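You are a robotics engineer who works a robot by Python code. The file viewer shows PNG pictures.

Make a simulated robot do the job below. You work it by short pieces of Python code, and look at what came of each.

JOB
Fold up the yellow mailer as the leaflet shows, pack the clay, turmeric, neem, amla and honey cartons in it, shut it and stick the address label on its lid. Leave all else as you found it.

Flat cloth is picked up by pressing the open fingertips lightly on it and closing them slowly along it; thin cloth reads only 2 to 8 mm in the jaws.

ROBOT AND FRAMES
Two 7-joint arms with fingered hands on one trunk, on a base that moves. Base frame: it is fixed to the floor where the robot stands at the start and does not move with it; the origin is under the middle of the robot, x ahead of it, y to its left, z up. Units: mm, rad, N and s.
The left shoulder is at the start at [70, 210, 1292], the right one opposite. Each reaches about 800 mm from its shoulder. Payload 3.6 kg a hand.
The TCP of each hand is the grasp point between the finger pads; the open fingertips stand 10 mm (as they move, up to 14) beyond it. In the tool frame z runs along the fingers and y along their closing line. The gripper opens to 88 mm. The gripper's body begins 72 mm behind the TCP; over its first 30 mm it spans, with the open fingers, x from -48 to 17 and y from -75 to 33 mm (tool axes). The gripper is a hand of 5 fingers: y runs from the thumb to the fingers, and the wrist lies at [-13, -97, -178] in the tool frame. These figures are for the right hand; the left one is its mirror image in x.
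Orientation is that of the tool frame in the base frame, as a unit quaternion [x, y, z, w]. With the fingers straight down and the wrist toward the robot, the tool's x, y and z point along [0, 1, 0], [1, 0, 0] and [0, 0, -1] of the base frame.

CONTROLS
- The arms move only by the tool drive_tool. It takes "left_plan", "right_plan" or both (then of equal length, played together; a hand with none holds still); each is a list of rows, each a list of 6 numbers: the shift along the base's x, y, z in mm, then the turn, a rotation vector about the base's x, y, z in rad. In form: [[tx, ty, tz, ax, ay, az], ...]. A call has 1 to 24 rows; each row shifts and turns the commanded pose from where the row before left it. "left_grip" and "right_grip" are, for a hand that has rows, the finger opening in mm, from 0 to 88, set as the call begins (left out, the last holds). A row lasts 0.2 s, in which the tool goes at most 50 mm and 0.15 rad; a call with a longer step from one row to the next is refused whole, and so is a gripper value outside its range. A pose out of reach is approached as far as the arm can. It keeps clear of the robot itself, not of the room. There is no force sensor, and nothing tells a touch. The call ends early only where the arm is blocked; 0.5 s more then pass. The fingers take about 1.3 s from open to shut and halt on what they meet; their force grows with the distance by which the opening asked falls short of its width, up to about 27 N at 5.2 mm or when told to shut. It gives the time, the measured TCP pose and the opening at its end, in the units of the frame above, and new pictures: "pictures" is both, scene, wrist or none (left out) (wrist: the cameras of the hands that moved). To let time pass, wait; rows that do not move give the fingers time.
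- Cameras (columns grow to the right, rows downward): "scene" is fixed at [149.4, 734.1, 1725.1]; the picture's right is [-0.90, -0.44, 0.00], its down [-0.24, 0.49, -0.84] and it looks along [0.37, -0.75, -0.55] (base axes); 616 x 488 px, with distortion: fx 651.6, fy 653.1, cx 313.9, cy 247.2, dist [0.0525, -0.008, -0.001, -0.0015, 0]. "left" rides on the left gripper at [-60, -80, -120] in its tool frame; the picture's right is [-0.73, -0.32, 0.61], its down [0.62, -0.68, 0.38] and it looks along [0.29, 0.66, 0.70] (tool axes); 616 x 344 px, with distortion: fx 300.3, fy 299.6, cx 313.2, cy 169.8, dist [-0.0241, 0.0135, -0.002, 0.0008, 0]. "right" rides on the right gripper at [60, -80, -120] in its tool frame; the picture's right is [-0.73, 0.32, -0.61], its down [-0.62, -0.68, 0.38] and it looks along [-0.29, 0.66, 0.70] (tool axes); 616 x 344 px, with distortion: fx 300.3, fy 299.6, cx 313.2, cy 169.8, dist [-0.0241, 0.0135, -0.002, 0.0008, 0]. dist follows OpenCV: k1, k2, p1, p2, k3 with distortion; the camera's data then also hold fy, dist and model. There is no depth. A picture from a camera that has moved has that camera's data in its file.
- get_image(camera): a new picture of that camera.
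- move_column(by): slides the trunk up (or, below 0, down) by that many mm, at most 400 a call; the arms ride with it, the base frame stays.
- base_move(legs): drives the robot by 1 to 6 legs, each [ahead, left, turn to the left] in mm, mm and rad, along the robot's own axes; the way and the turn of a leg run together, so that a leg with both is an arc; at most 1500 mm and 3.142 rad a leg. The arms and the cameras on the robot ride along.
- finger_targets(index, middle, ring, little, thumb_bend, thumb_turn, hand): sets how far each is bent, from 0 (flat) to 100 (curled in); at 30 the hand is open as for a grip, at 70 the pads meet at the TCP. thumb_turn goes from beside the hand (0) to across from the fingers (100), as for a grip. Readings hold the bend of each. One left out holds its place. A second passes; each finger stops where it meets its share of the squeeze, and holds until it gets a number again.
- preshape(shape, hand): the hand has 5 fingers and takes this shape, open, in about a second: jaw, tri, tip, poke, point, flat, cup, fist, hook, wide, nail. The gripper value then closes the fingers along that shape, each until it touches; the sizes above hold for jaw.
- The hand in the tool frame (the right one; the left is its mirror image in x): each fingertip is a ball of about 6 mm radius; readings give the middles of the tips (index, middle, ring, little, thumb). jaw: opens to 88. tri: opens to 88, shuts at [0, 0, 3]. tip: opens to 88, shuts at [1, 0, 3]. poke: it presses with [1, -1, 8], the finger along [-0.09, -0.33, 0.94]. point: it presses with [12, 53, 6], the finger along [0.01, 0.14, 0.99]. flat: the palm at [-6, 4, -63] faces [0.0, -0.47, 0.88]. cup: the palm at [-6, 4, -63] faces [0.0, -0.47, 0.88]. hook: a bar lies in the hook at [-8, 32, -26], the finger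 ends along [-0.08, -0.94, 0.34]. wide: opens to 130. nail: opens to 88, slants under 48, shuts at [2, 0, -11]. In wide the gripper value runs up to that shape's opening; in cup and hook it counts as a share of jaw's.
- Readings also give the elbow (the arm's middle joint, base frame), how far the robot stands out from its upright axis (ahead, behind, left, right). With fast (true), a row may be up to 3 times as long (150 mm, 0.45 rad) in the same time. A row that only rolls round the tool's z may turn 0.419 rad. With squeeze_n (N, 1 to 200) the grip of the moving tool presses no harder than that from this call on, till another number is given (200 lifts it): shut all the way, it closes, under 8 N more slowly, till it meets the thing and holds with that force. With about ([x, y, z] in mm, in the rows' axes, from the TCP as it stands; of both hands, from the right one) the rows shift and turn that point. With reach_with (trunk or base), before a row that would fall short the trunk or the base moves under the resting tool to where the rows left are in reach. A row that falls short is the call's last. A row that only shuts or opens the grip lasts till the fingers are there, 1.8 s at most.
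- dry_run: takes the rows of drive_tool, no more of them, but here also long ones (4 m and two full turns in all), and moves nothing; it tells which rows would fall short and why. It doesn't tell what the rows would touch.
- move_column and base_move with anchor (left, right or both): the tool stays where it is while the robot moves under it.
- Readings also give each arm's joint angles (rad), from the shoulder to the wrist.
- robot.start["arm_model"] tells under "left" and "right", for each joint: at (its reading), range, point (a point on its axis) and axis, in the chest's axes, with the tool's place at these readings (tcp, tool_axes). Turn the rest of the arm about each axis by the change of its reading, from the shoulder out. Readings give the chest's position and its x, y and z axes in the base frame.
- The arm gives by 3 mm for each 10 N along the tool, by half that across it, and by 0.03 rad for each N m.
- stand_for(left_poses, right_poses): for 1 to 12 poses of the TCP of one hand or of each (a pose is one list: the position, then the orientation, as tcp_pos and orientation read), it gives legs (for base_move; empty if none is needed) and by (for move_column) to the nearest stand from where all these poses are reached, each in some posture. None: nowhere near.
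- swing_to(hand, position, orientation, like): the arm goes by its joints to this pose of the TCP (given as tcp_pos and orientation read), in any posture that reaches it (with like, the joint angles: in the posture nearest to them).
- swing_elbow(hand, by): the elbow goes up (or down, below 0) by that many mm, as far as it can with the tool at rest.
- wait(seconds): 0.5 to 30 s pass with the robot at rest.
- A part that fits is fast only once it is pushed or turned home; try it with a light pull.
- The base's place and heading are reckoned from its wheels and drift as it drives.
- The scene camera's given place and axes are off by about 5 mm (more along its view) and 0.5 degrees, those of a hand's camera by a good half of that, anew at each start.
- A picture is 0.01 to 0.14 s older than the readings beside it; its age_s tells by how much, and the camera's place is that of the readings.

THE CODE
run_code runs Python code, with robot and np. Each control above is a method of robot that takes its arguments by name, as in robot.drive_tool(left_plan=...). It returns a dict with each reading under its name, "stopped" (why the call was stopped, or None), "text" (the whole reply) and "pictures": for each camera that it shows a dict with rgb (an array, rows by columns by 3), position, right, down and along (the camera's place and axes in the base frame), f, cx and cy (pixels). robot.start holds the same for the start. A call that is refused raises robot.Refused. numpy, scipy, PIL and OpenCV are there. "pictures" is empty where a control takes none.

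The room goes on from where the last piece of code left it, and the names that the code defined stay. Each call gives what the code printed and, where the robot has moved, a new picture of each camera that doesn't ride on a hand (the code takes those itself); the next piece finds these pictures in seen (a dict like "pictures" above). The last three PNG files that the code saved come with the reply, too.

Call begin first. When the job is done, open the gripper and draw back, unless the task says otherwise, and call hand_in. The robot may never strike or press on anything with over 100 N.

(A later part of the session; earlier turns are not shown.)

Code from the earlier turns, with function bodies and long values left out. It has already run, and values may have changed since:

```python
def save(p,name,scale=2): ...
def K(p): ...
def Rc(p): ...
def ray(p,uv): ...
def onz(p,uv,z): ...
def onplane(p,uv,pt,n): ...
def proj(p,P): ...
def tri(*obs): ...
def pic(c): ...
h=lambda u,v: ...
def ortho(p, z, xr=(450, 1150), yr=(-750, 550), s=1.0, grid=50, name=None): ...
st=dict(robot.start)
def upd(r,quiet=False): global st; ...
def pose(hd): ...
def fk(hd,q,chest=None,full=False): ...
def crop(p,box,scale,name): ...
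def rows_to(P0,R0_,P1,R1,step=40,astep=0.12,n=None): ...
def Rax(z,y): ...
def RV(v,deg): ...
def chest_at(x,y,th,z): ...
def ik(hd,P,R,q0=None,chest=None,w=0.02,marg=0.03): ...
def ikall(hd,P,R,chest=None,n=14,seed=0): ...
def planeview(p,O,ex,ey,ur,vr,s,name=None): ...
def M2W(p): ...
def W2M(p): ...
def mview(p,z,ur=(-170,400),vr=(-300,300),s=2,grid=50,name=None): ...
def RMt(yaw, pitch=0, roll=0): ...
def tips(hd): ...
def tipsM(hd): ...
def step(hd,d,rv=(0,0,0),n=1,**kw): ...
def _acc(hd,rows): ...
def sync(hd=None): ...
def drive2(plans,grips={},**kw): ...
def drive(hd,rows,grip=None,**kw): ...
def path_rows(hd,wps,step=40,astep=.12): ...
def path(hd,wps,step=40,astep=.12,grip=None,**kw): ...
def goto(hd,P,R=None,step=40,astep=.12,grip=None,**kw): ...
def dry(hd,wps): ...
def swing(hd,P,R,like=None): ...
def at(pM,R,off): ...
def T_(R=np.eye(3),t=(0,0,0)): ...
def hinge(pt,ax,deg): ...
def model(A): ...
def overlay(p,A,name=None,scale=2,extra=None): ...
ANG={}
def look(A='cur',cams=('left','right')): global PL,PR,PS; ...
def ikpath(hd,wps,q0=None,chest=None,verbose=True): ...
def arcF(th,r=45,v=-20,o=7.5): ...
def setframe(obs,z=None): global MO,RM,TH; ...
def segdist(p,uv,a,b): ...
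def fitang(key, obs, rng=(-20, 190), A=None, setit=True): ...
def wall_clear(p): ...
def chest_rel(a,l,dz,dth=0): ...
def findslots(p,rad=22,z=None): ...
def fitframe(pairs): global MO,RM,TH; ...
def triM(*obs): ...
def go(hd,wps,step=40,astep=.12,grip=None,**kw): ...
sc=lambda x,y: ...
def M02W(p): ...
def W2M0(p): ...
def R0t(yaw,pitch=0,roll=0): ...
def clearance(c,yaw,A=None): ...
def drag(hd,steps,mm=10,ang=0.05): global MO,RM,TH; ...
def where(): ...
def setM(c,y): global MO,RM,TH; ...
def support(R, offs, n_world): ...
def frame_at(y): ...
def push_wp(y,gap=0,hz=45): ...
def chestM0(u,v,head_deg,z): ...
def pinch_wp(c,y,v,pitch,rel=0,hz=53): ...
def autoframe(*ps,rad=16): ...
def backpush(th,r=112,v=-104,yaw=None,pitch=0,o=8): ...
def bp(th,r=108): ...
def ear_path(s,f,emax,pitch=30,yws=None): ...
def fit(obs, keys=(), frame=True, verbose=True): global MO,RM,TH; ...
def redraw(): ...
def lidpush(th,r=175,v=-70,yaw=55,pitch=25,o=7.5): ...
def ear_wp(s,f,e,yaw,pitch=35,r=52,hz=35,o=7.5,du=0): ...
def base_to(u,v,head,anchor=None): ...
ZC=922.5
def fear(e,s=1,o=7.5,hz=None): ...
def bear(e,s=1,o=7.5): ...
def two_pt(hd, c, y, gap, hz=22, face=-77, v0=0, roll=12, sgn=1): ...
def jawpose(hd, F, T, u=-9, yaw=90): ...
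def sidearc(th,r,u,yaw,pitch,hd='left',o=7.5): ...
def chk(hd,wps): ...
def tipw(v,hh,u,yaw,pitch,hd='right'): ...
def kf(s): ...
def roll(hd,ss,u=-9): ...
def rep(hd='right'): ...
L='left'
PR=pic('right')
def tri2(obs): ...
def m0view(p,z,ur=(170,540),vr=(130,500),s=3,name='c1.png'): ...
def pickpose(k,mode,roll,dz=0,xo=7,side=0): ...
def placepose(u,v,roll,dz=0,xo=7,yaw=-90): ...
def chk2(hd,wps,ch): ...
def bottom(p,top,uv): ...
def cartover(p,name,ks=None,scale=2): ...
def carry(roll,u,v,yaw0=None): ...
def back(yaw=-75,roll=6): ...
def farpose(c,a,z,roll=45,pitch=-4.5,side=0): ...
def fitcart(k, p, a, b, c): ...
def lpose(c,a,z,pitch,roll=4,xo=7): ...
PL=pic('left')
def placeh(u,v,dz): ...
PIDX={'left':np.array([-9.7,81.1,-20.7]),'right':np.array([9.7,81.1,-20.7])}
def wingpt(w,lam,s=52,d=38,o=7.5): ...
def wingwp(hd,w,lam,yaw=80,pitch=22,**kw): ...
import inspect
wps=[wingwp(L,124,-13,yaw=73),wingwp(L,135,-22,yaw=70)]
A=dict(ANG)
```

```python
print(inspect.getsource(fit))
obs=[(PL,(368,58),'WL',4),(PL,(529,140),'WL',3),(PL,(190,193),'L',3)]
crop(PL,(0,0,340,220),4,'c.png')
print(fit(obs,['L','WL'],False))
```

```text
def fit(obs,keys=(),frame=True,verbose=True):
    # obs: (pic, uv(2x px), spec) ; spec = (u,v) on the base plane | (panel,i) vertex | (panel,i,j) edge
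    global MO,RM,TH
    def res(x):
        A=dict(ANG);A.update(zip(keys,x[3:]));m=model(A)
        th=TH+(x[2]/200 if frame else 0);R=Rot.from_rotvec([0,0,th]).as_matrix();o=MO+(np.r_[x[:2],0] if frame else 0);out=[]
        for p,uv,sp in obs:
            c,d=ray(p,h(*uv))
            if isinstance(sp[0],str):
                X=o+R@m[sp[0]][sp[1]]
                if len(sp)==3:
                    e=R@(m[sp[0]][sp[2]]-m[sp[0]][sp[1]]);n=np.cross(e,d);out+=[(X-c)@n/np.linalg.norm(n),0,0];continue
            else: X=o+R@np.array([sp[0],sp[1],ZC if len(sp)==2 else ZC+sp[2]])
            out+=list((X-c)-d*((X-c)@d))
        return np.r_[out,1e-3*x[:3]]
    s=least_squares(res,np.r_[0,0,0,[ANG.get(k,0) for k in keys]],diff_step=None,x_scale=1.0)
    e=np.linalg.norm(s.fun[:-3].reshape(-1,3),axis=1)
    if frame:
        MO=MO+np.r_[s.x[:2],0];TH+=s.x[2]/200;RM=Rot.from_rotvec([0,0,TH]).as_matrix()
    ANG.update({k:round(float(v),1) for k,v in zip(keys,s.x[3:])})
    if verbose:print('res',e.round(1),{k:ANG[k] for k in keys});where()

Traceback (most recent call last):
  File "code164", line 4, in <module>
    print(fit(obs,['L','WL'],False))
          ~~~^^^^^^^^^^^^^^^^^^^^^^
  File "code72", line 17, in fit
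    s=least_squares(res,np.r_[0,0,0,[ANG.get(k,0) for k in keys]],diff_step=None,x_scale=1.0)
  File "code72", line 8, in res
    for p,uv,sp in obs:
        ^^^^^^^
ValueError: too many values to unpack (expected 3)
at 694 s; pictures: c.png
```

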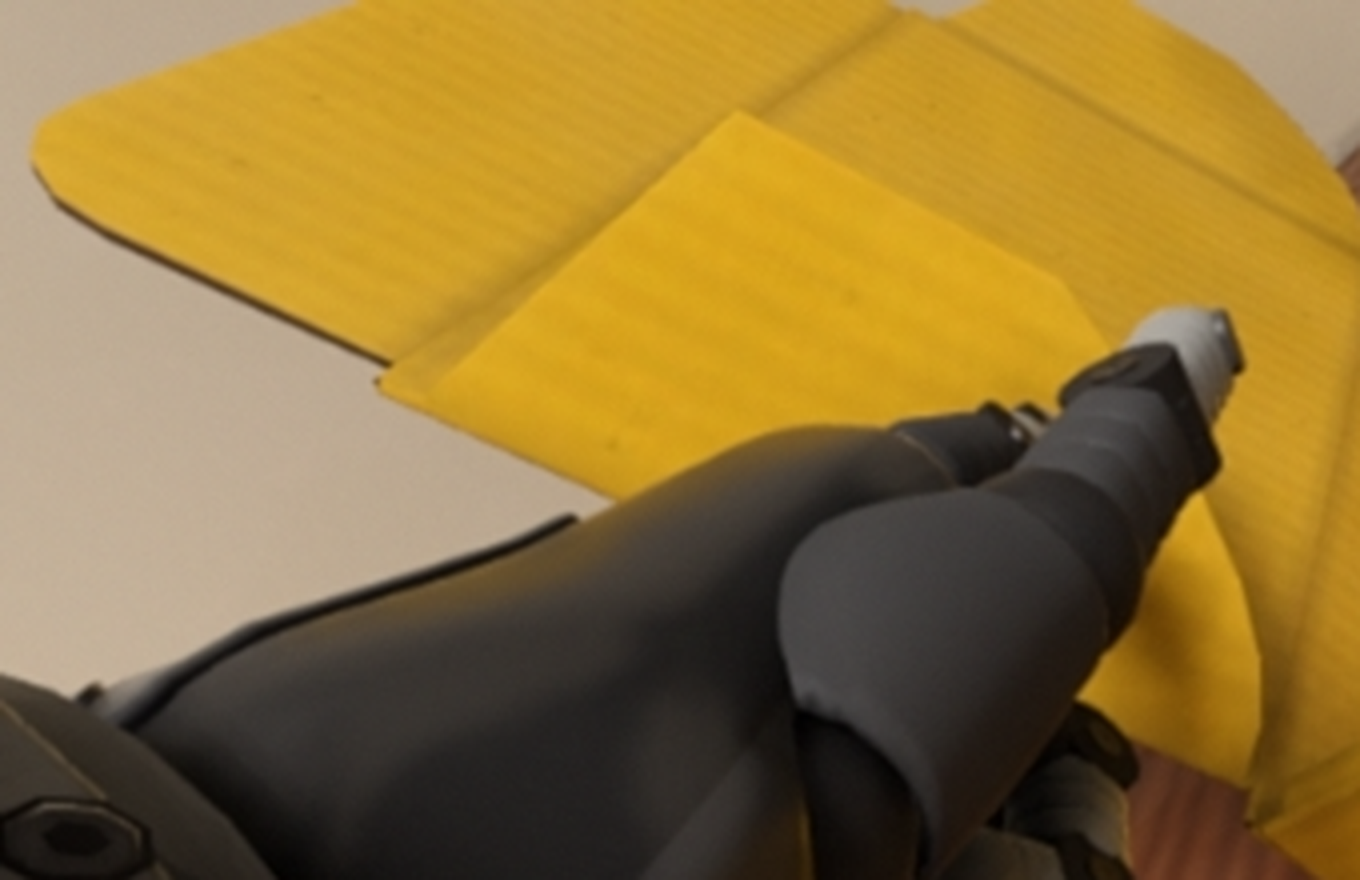

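```python
ANG.update(WL=125,L=-18,WR=10,T=0)
obs=[(PL,(369,56),('WL',4)),(PL,(529,139),('WL',3)),(PL,(190,193),('L',3)),(PL,(450,4),('L',2)),(PL,(631,331),('WL',1))]
fit(obs,['L','WL'],False)
overlay(PL,ANG,'left.png');print(ANG)
```

```text
res [3.6 2.2 3.2 2.8 3.5] {'L': -17.1, 'WL': 135.8}
centre M0 [22.  28.8] yaw -5.0
{'F': 87, 'B': 87, 'L': -17.1, 'WR': 10, 'WL': 135.8, 'FR': 91, 'BR': 91.9, 'FL': 92, 'BL': 91, 'SL': 90, 'SR': 90, 'IR': 180, 'IL': 180, 'T': 0}
at 694 s; pictures: left.png
```

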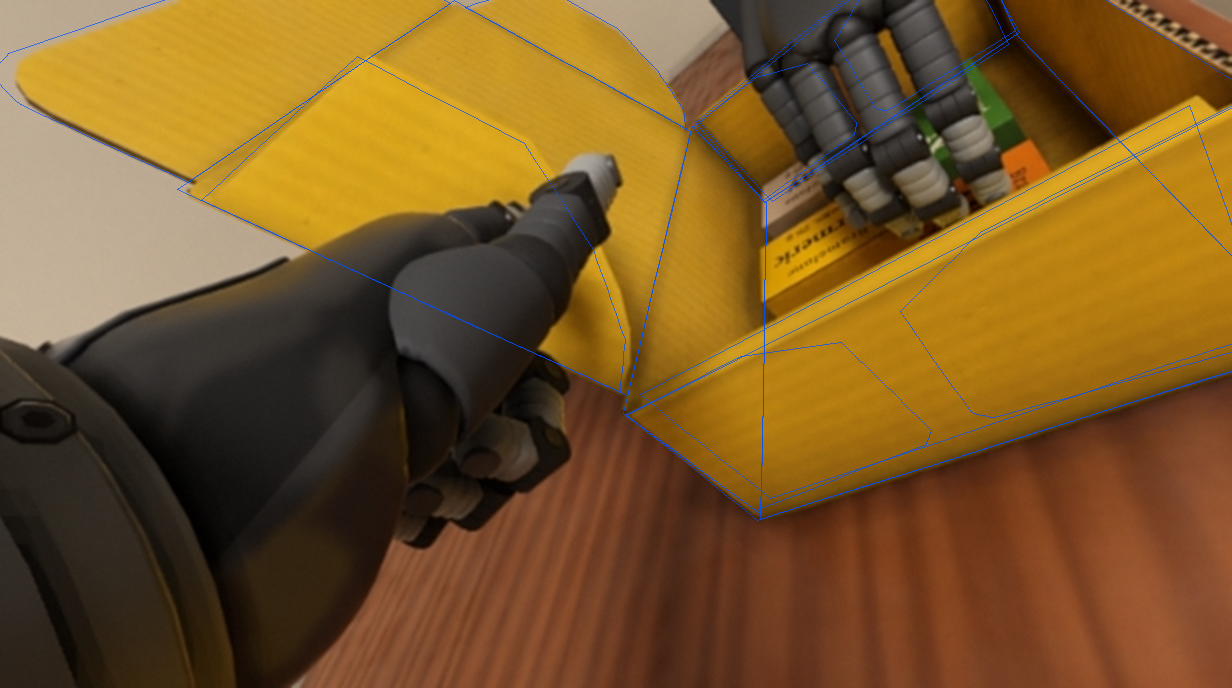

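```python
wps=[wingwp(L,124,-13,yaw=73),wingwp(L,110,-6,yaw=76),wingwp(L,90,-2,yaw=78),wingwp(L,60,-2,yaw=80)]
go(L,wps,step=8,astep=.05)
rep('left');rep('right')
A=dict(ANG);A.update(WL=92,L=-3,WR=10)
look(A)
```

```text
every row is in reach
30.9 idx [ 51.1 132.1 125.7] mid [ 53.6 224.  117.8] th [ 20.4 165.6 128.9] off [-0.6 -2.   1.2]
67.9 idx [-36.9  38.   26.1] mid [-22.8  35.8  26.8] th [-41.4 -41.5  25.1] off [-0.5  1.4  4.3]
at 696 s; pictures: scene, left.png, right.png
```

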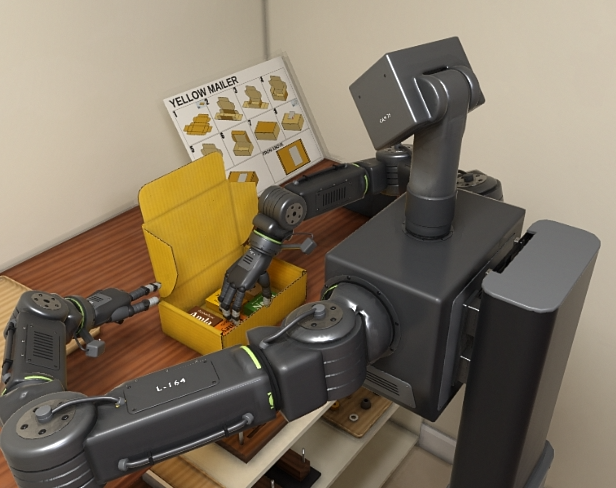

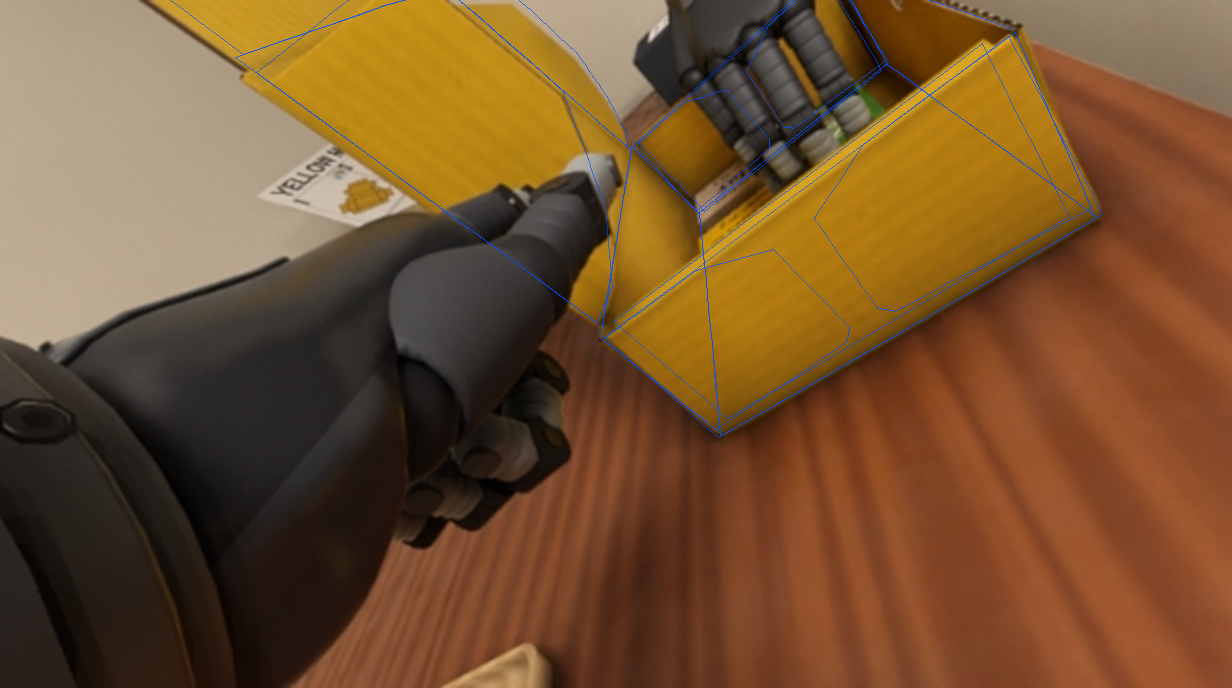

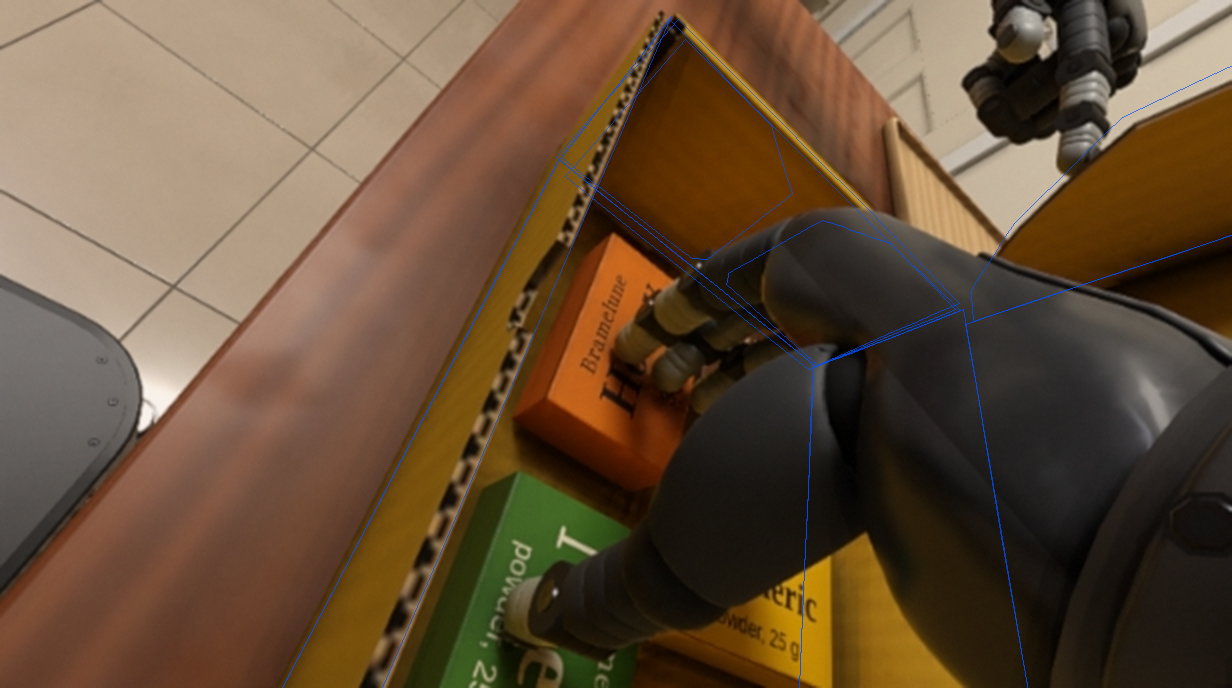

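```python
ANG.update(WL=92,L=-5,WR=10,T=0)
obs=[(PL,(563,92),('WL',3)),(PL,(241,77),('L',3)),(PR,(1136,125),('WL',3)),(PR,(1225,84),('WL',3,4)),(PR,(1030,222),('WL',2,3))]
fit(obs,['L','WL'],False)
print(tri2([(PL,(563,92)),(PR,(1136,125))]))
print(model(ANG)['WL'][3])
overlay(PR,ANG,'right.png');print(ANG)
```

```text
res [2.3 3.6 0.1 0.5 0.8] {'L': -4.6, 'WL': 95.2}
centre M0 [22.  28.8] yaw -5.0
(array([ 763.539,    1.147, 1066.766]), np.float64(1.1455641676383816))
[  29.362  102.471 1067.849]
{'F': 87, 'B': 87, 'L': -4.6, 'WR': 10, 'WL': 95.2, 'FR': 91, 'BR': 91.9, 'FL': 92, 'BL': 91, 'SL': 90, 'SR': 90, 'IR': 180, 'IL': 180, 'T': 0}
at 696 s; pictures: right.png
```

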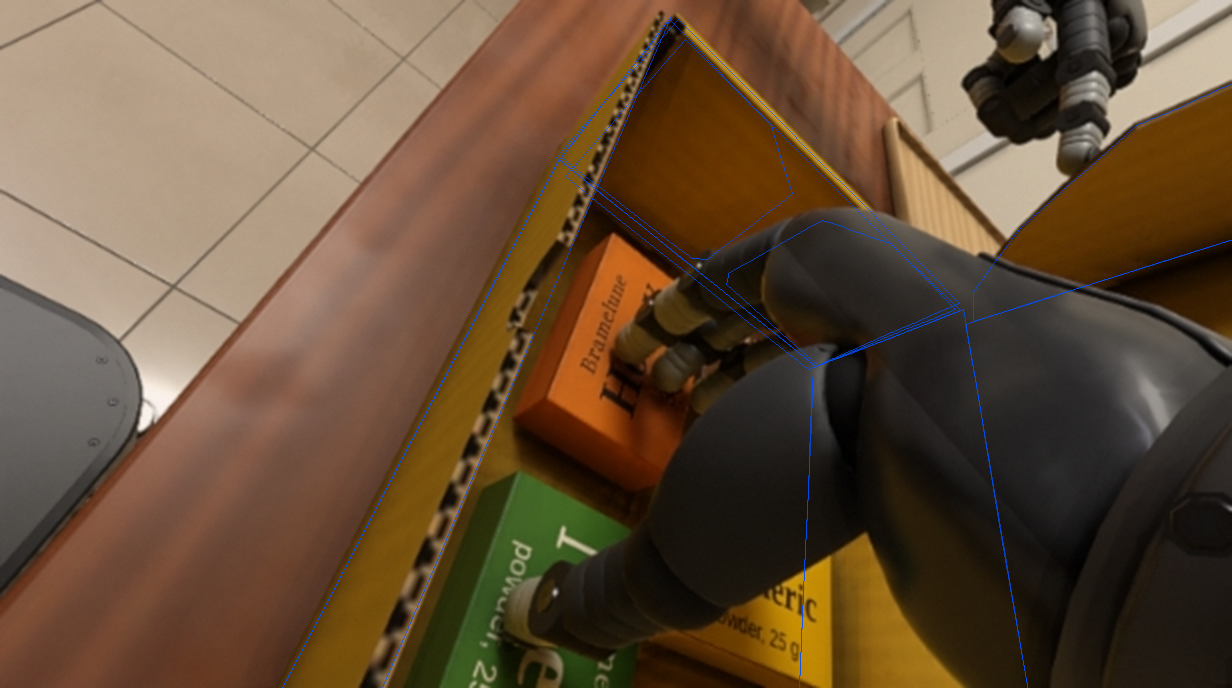

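```python
Rr='right'
print(PIDX)
wr=[(M2W([-36,-3,ZC+130]),RMt(83)),(M2W([-40,-150,ZC+150]),RMt(80,12)),at([60,-215,ZC+135],RMt(78,22),PIDX[Rr]),at([105,-215,ZC+122],RMt(78,22),PIDX[Rr]),at([106,-147,ZC+122],RMt(80,22),PIDX[Rr])]
wr+=[wingwp(Rr,w,l,yaw=y) for w,l,y in[(10,-4,80),(25,4,80),(45,12,80),(68,13,80),(90,7,80),(112,-4,76),(135,-22,70)]]
chk(Rr,wr)
wl=[at([20,170,ZC+135],RMt(-80,22),PIDX[L]),(M2W([-60,140,ZC+150]),RMt(-75,12)),(M2W([-50,10,ZC+140]),RMt(-72)),(M2W([-36,0,947.5]),RMt(-72))]
chk(L,wl)
```

```text
{'left': array([ -9.7,  81.1, -20.7]), 'right': array([  9.7,  81.1, -20.7])}
[ 1.46  0.71 -1.31  2.11  1.63 -1.13 -0.05] 0.0 0.0 elb [-111. -377. 1170.] wr [ -35. -101. 1230.] wall 305 582
[ 1.32  1.3  -1.16  2.19  2.06 -1.   -0.59] 0.0 0.0 elb [-252. -488. 1175.] wr [ -50. -282. 1226.] wall 193 400
[ 1.07  1.28 -1.11  1.56  2.42 -1.16 -1.34] 0.0 0.0 elb [-253. -486. 1147.] wr [  35. -439. 1137.] wall 195 244
[ 1.12  1.12 -1.13  1.33  2.38 -1.23 -1.37] 0.0 0.0 elb [-211. -463. 1133.] wr [  80. -439. 1124.] wall 218 244
[ 1.14  1.04 -1.16  1.44  2.31 -1.12 -1.26] 0.0 0.0 elb [-193. -450. 1127.] wr [  89. -371. 1124.] wall 231 311
[ 1.12  1.11 -1.16  1.55  2.32 -1.07 -1.24] 0.0 0.0 elb [-211. -463. 1131.] wr [  67. -371. 1124.] wall 219 311
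[ 1.09  1.16 -1.16  1.64  2.33 -1.04 -1.23] 0.0 0.0 elb [-224. -471. 1134.] wr [  50. -370. 1124.] wall 211 313
[ 1.06  1.21 -1.16  1.73  2.33 -0.98 -1.22] 0.0 0.0 elb [-238. -478. 1137.] wr [  31. -365. 1119.] wall 204 318
[ 1.05  1.23 -1.17  1.8   2.32 -0.93 -1.2 ] 0.0 0.0 elb [-243. -480. 1137.] wr [  20. -354. 1116.] wall 201 329
[ 1.07  1.22 -1.18  1.82  2.29 -0.91 -1.15] 0.0 0.0 elb [-238. -478. 1137.] wr [  19. -340. 1120.] wall 203 343
[ 1.1   1.21 -1.2   1.88  2.22 -0.82 -1.02] 0.0 0.0 elb [-236. -477. 1139.] wr [  13. -323. 1127.] wall 204 359
[ 1.14  1.18 -1.23  1.9   2.09 -0.72 -0.84] 0.0 0.0 elb [-225. -473. 1140.] wr [  14. -304. 1133.] wall 209 378
[ 1.44  1.3  -1.58  1.81  2.48 -0.93 -1.3 ] 0.0 0.0 elb [-264.  509. 1174.] wr [   3.  394. 1136.] wall 1190 1077
[ 1.69  1.27 -1.56  2.31  1.96 -0.82 -0.38] 0.0 0.0 elb [-255.  505. 1203.] wr [ -82.  271. 1226.] wall 1187 953
[ 1.81  0.68 -1.64  2.19  1.59 -0.91  0.29] 0.0 0.0 elb [-121.  394. 1246.] wr [ -68.  106. 1240.] wall 1076 788
[ 1.56  0.62 -1.78  2.12  1.25 -0.77  0.34] 0.0 0.0 elb [-105.  379. 1181.] wr [ -54.   96. 1125.] wall 1061 778
at 696 s; pictures: none, as the robot has not moved
```

```python
step(Rr,[0,0,16],n=4)
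go(Rr,wr[:3],step=30,astep=.1,squeeze_n=200)
upd(robot.preshape(shape='flat',hand=Rr))
upd(robot.finger_targets(index=0,middle=100,ring=100,little=100,thumb_bend=100,hand=Rr))
upd(robot.wait(seconds=1.5))
rep(Rr)
print([k for k in st if 'bend' in k or 'finger' in k])
for hd in (L,Rr):
    P,R=pose(hd);print(hd,((np.array(tips(hd))-P)@R).round(1))
look()
```

```text
every row is in reach
40.2 idx [  59.  -213.4  135.6] mid [  56.5 -309.3  104.7] th [  25.4 -258.2  138.6] off [-1.2  1.7 -0.1]
['left_bend', 'left_fingertips', 'right_bend', 'right_fingertips']
left [[-10.6  80.7 -21.1]
 [  7.7  -5.7 -47.9]
 [ 20.4  -7.8 -52. ]
 [ 33.2  -9.6 -56.7]
 [-35.   46.4 -38.5]]
right [[  9.6  81.3 -21.2]
 [ -8.  -17.7 -28.1]
 [-19.7 -17.5 -14.3]
 [-30.3 -17.8 -37.1]
 [ 33.1  35.4 -43.1]]
at 704 s; pictures: scene, left.png, right.png
```

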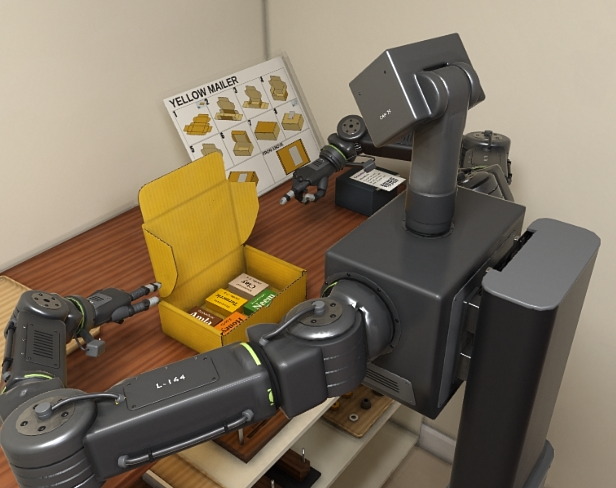

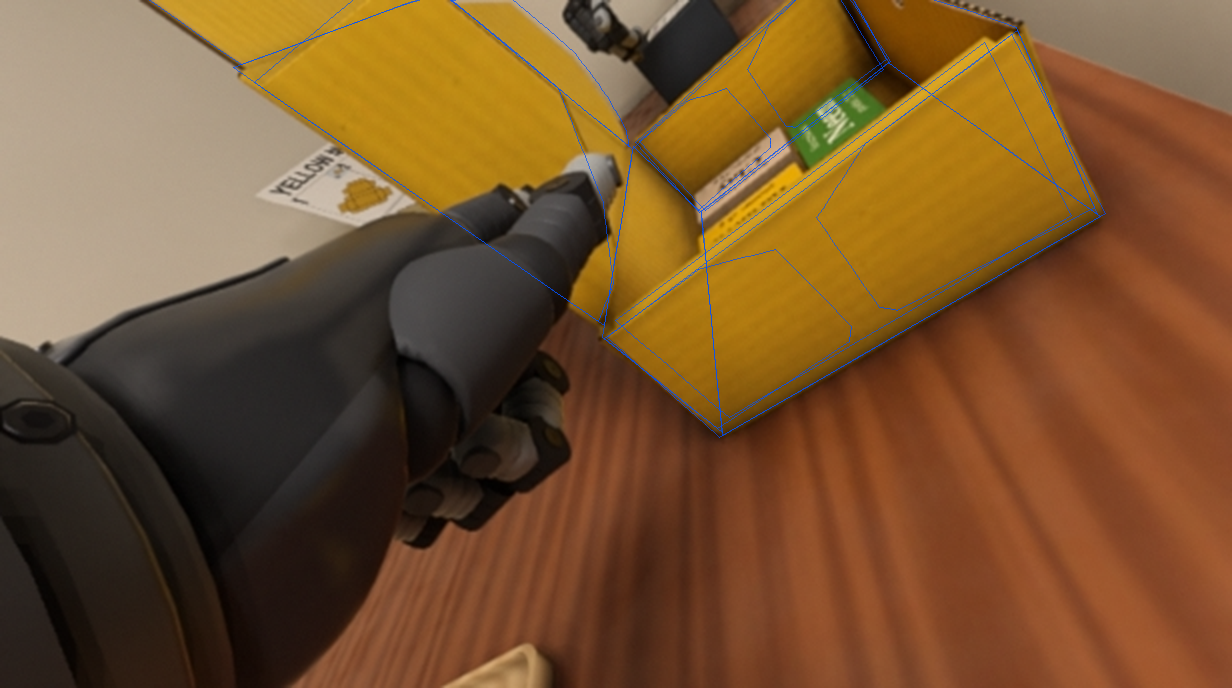

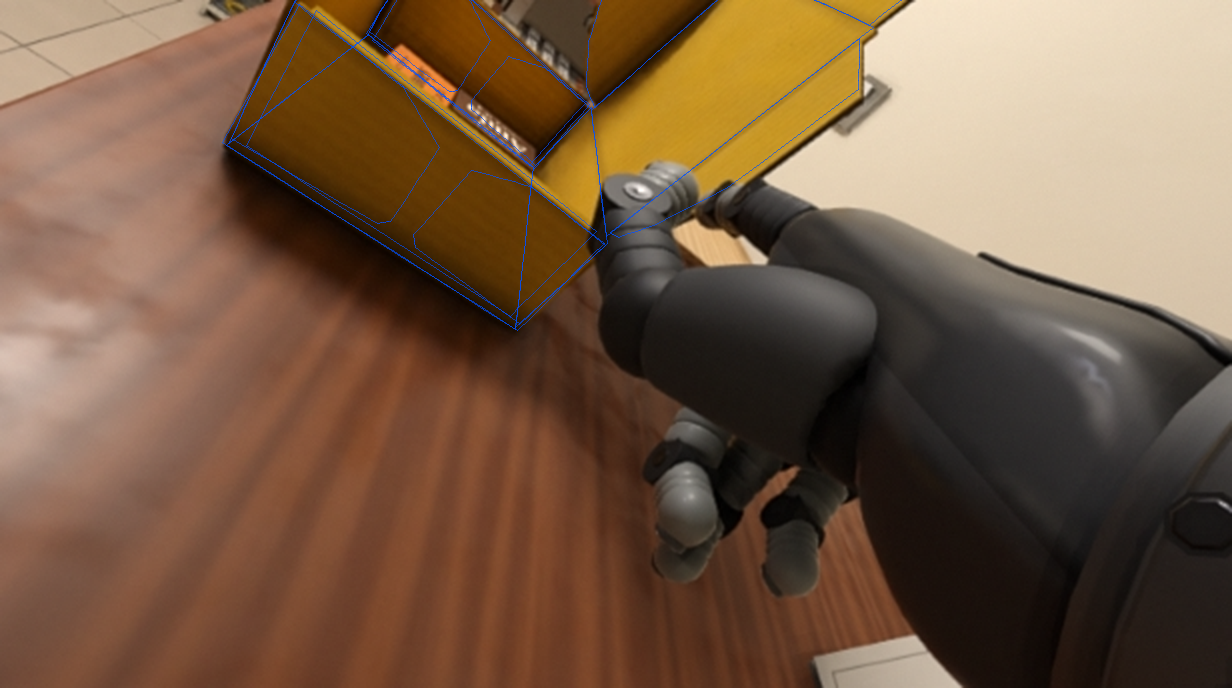

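```python
print(st['left_bend'],st['right_bend'])
upd(robot.preshape(shape='flat',hand=Rr))
upd(robot.finger_targets(index=0,middle=100,ring=100,little=100,hand=Rr))
upd(robot.wait(seconds=1.5))
print(st['right_bend'])
P,R=pose(Rr);print(((np.array(tips(Rr))-P)@R).round(1))
look(cams=('right',))
```

```text
[0.0, 100.0, 100.0, 100.0, 34.0, 19.0] [0.0, 88.0, 81.0, 89.0, 100.0, 39.0]
[0.0, 88.0, 88.0, 86.0, 34.0, 25.0]
[[  9.6  81.3 -21.2]
 [ -7.9 -18.2 -27.6]
 [-19.3 -21.4 -31.8]
 [-32.  -18.7 -30.6]
 [ 34.2  46.9 -39. ]]
at 708 s; pictures: scene, right.png
```

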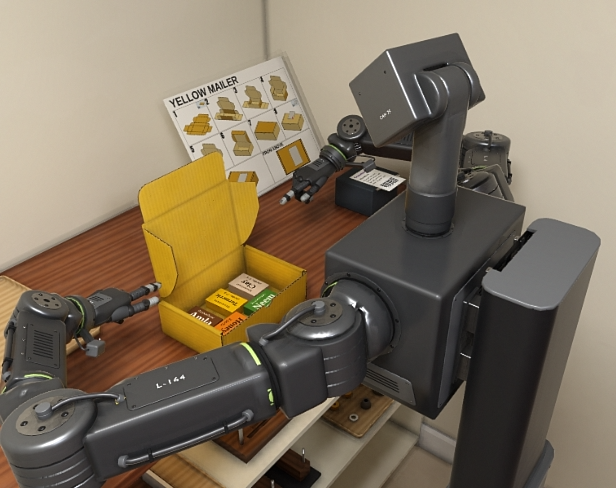

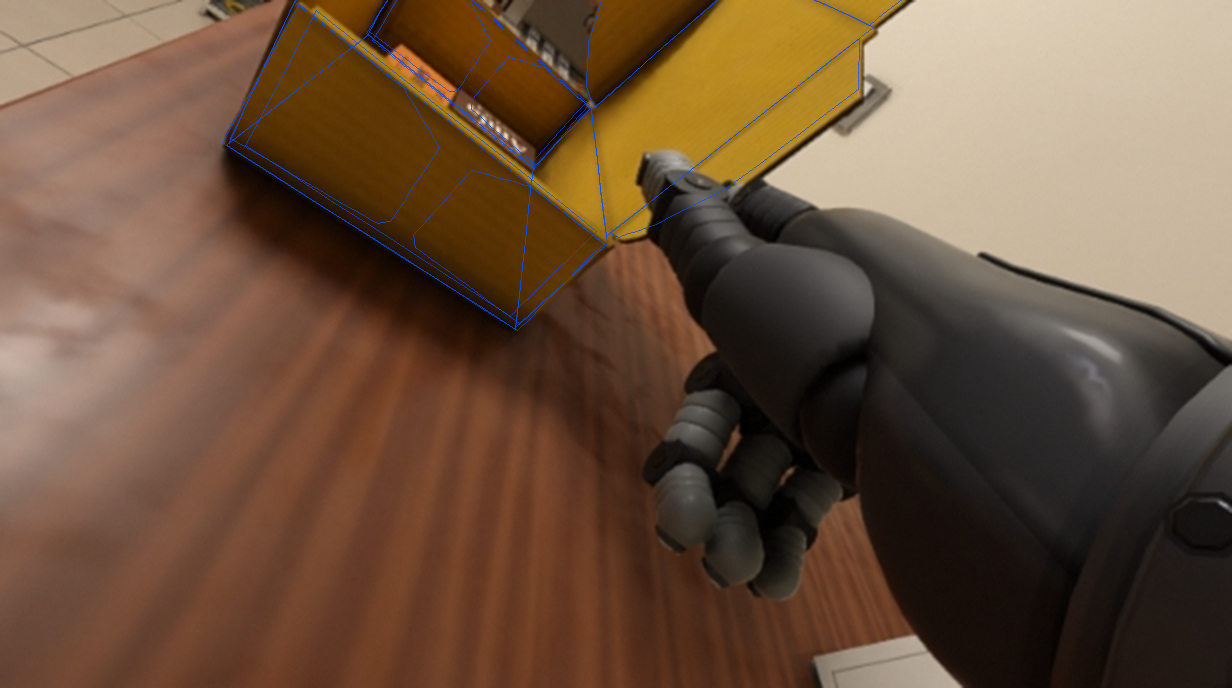

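```python
upd(robot.finger_targets(middle=100,ring=100,little=100,hand=Rr))
print(st['right_bend'])
go(L,wl[:2],step=30,astep=.1)
upd(robot.preshape(shape='jaw',hand=L))
go(L,[wl[2]],step=30,astep=.1,grip=66)
go(L,[(M2W([-36,0,ZC+45]),RMt(-72))],step=20,astep=.1)
rep(L);print(tipsM(L).round(1));print(st['right_bend'])
look()
```

```text
[0.0, 98.0, 98.0, 95.0, 33.0, 28.0]
every row is in reach
every row is in reach
left off cmd by (M) [-0.4 -4.4  0.7] 0.004
every row is in reach
65.6 idx [-27.5 -40.9  41.6] mid [-15.2 -37.6  41.8] th [-48.4  35.5  42.4] off [ 0.4 -2.7 -0.3]
[[-27.5 -40.9 964.1]
 [-15.2 -37.6 964.3]
 [ -1.4 -33.9 967.4]
 [ 10.8 -28.8 978.2]
 [-48.4  35.5 964.9]]
[0.0, 100.0, 100.0, 100.0, 34.0, 30.0]
at 716 s; pictures: scene, left.png, right.png
```

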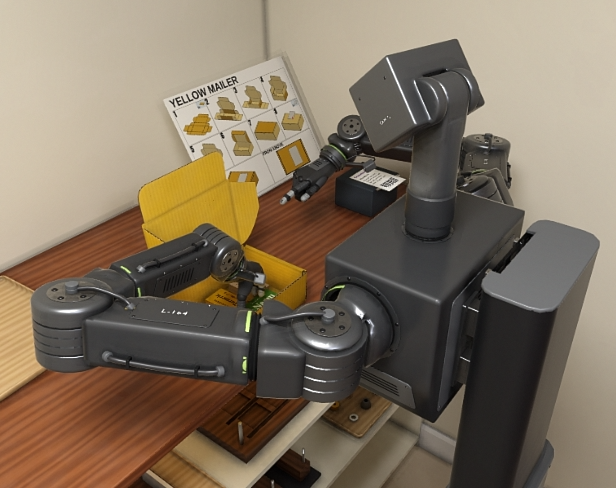

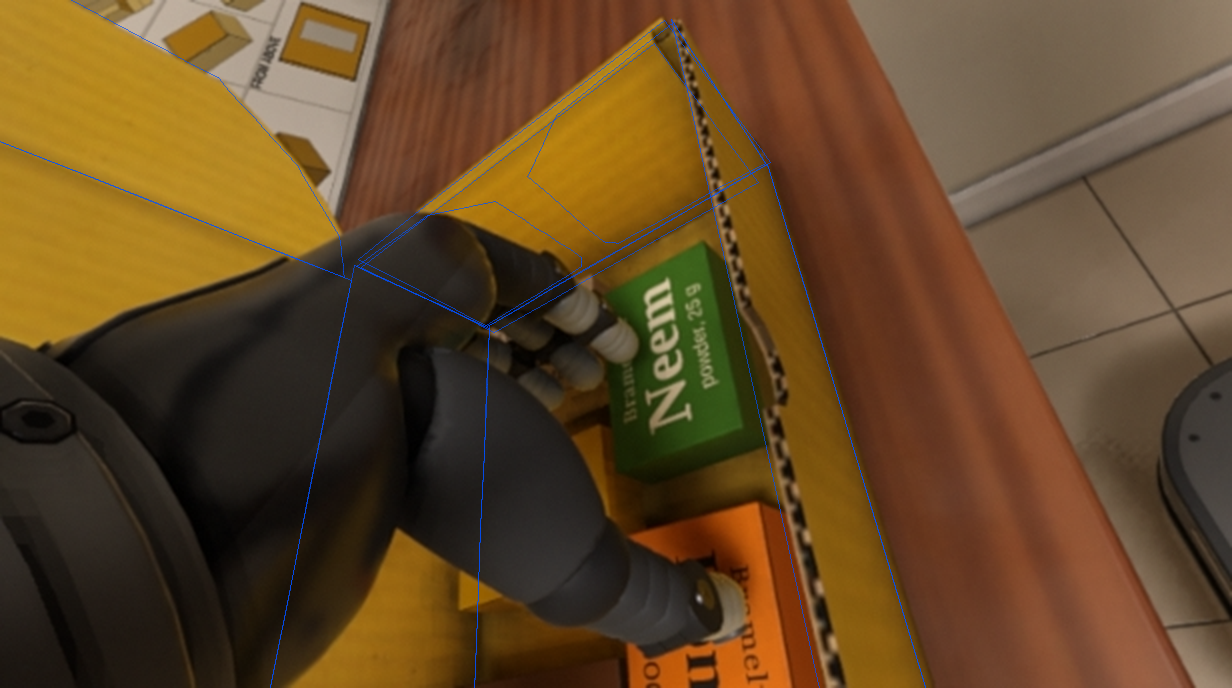

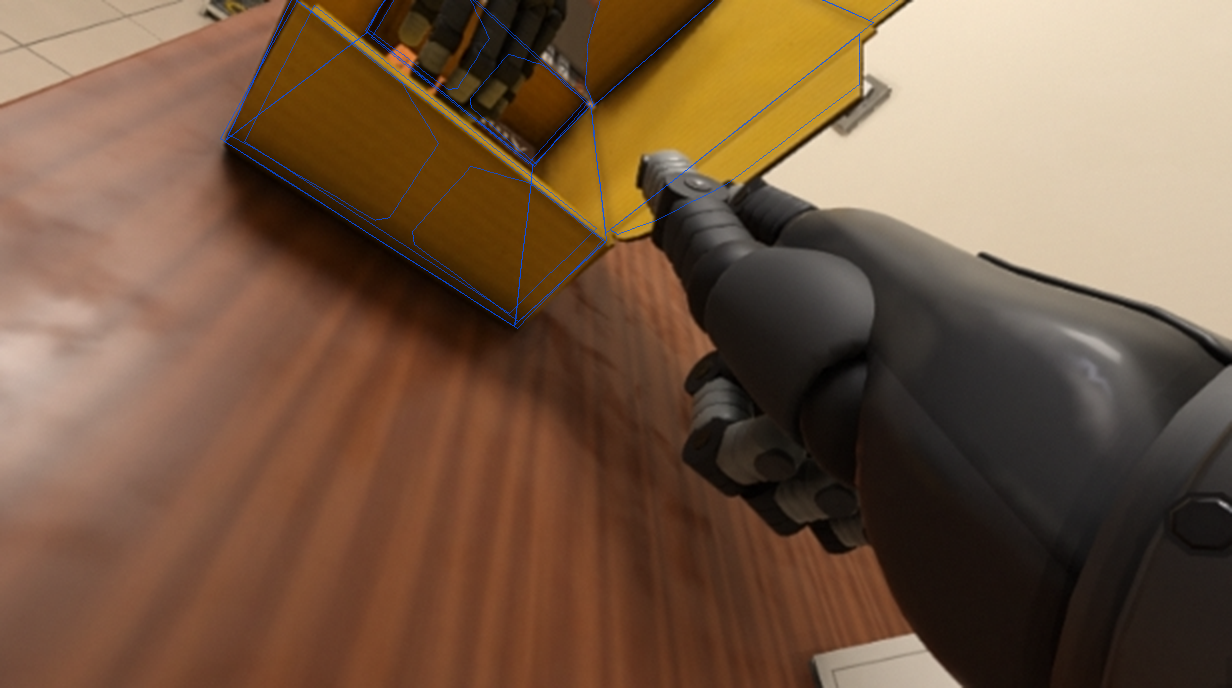

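```python
go(L,[(M2W([-36,1,947.5]),RMt(-76))],step=6,astep=.03)
rep(L)
go(Rr,wr[3:5],step=20,astep=.1)
rep(Rr)
look()
```

```text
every row is in reach
left off cmd by (M) [-1.3 -3.3  4.6] 0.005
65.4 idx [-31.8 -41.1  26.7] mid [-19.3 -38.5  27. ] th [-47.5  36.7  27. ] off [-1.3 -3.3  4.6]
every row is in reach
30.0 idx [ 107.3 -146.9  122.8] mid [ 108.8 -239.8  115. ] th [  76.3 -180.4  126.7] off [0.7 0.1 0.4]
at 720 s; pictures: scene, left.png, right.png
```

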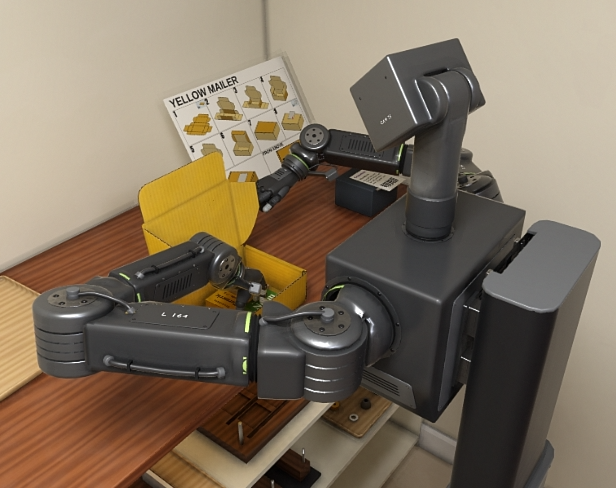

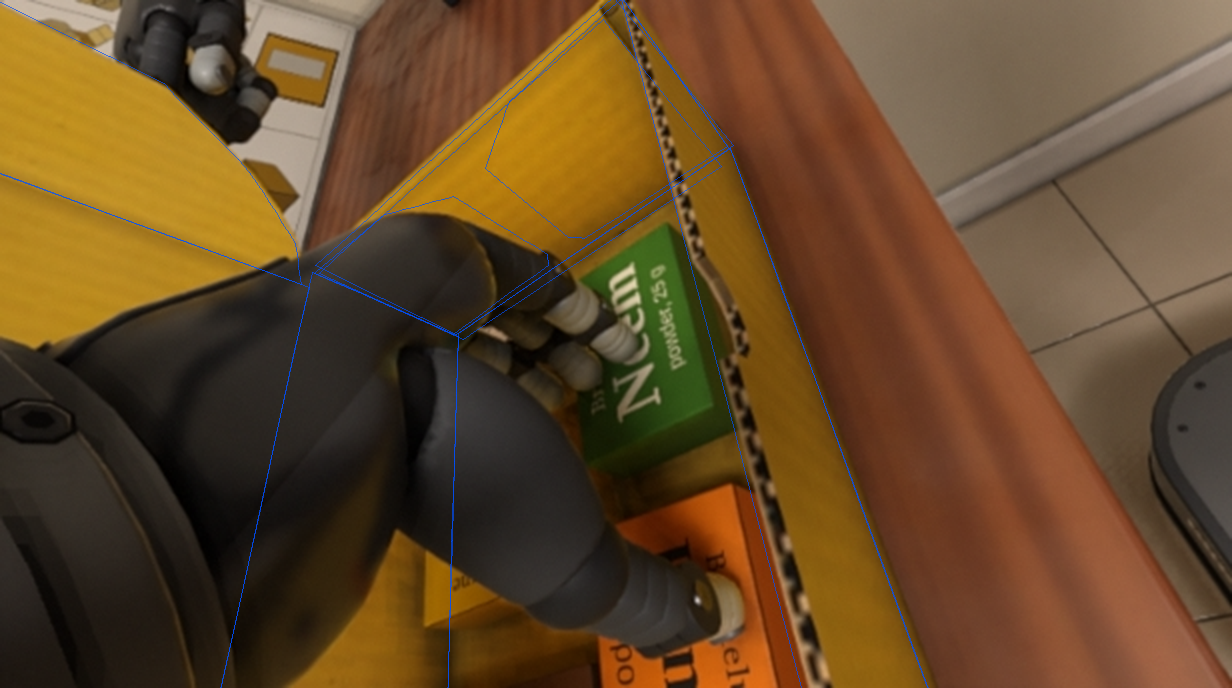

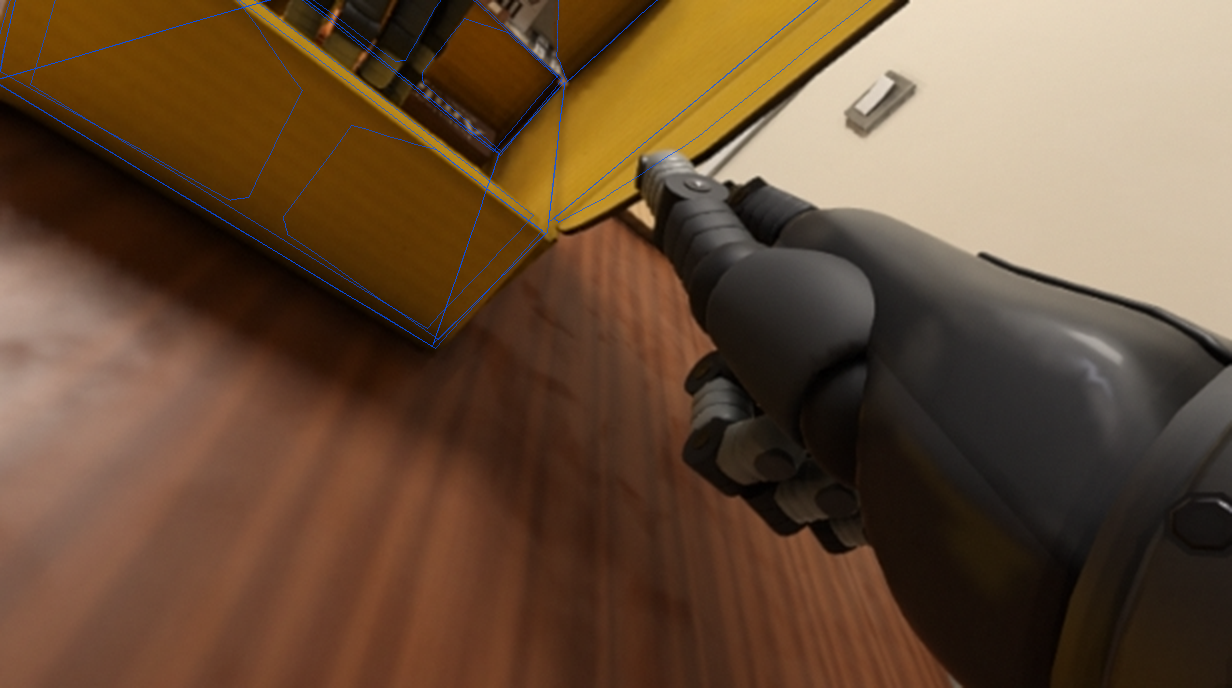

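```python
go(Rr,wr[5:9],step=8,astep=.05)
rep(Rr);rep(L)
A=dict(ANG);A.update(WR=62,L=12)
look(A)
```

```text
every row is in reach
26.6 idx [  30.2 -130.3  114. ] mid [  37.5 -222.6  109.2] th [   5.2 -163.2  121.1] off [-1.2 -0.4  2.3]
67.1 idx [-30. -41.  28.] mid [-17.5 -38.5  28.3] th [-45.1  34.8  27.3] off [ 0.5 -3.3  5.7]
at 724 s; pictures: scene, left.png, right.png
```

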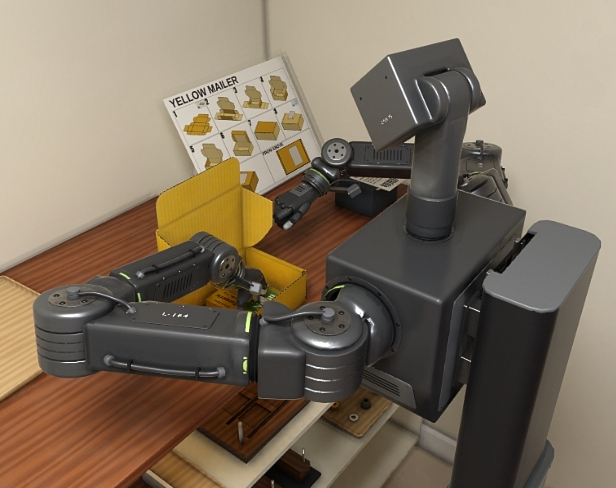

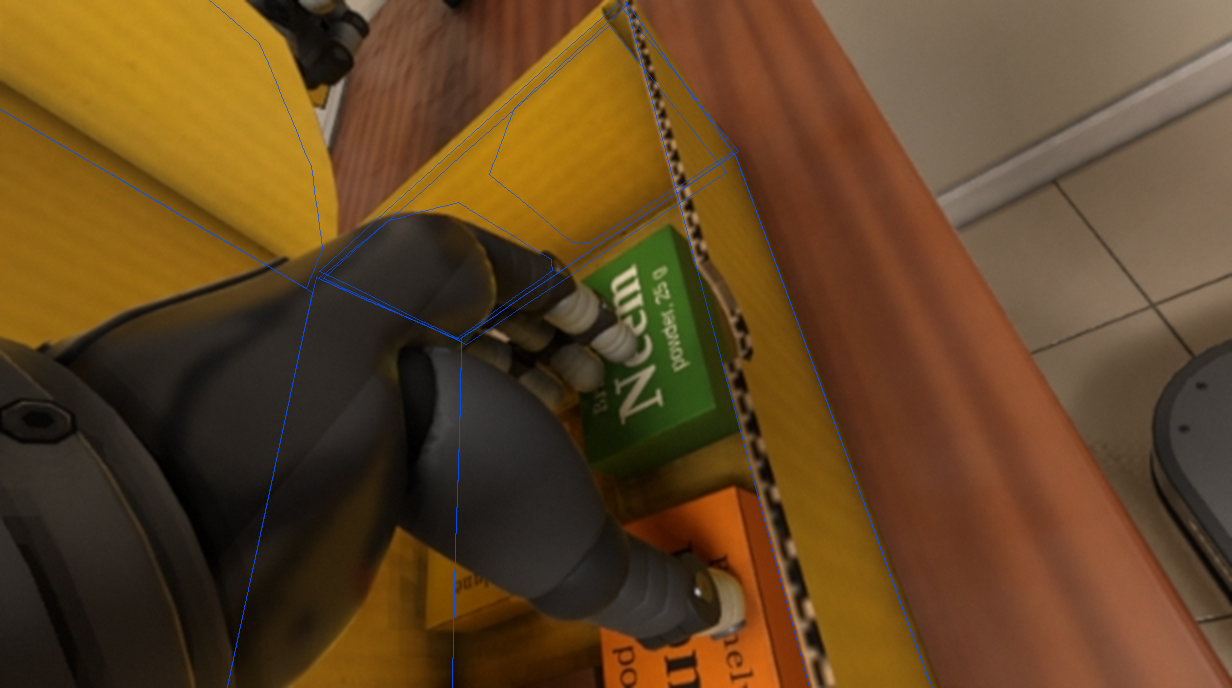

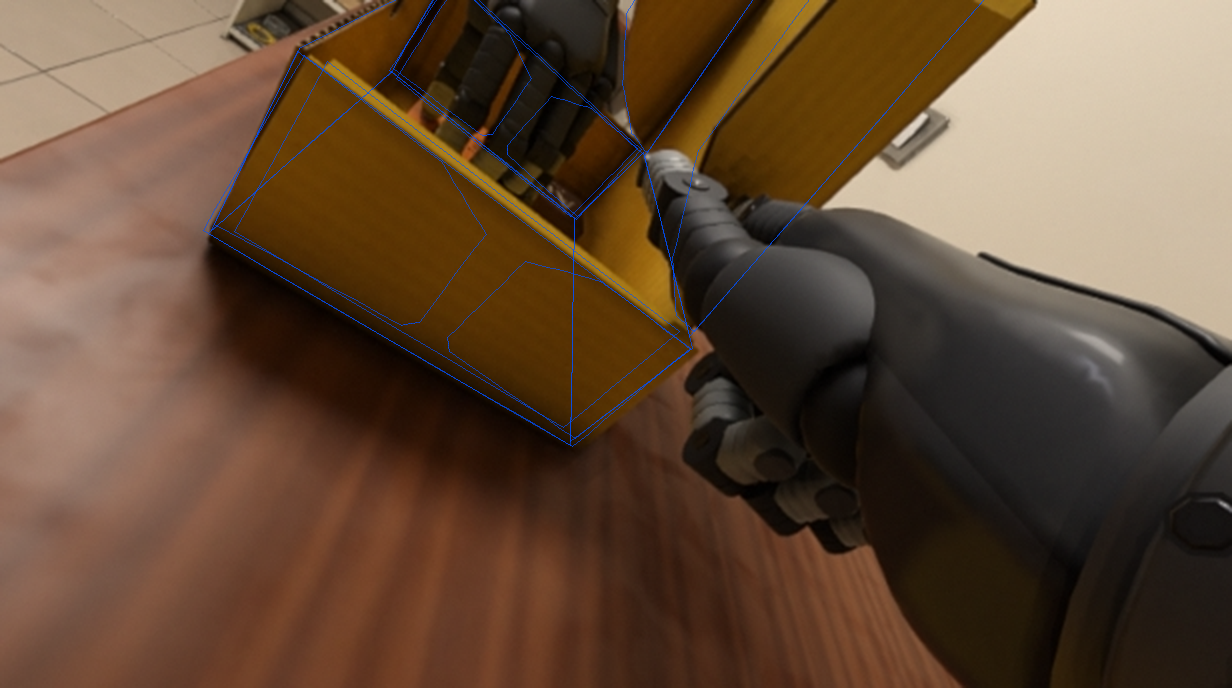

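```python
ANG.update(WR=60,L=6)
obs=[(PR,(716,129),('WR',3)),(PR,(830,5),('WR',3,4)),(PR,(1036,3),('L',2)),(PR,(900,130),('L',1,2)),(PL,(322,160),('WR',2)),(PL,(277,30),('WR',3)),(PL,(60,118),('L',1,2))]
fit(obs,['L','WR'],False)
overlay(PR,ANG,'right.png');overlay(PL,ANG,'left.png')
def wingcoord(p,side=-1):
    m=model(ANG)['WL' if side>0 else 'WR'];es=(m[5]-m[0]);es/=np.linalg.norm(es)
    ed=m[3]-m[0];ed-=es*(ed@es);ed/=np.linalg.norm(ed);n=np.cross(es,ed)
    q=np.array(p)-m[0];return np.round([q@es+3,q@ed,q@n],1)
print(wingcoord(tipsM(Rr)[0]))
```

```text
res [5.1 1.5 6.8 3.7 6.1 9.9 9.1] {'L': 9.5, 'WR': 63.2}
centre M0 [22.  28.8] yaw -5.0
[48.5 50.5 -0.6]
at 724 s; pictures: right.png, left.png
```

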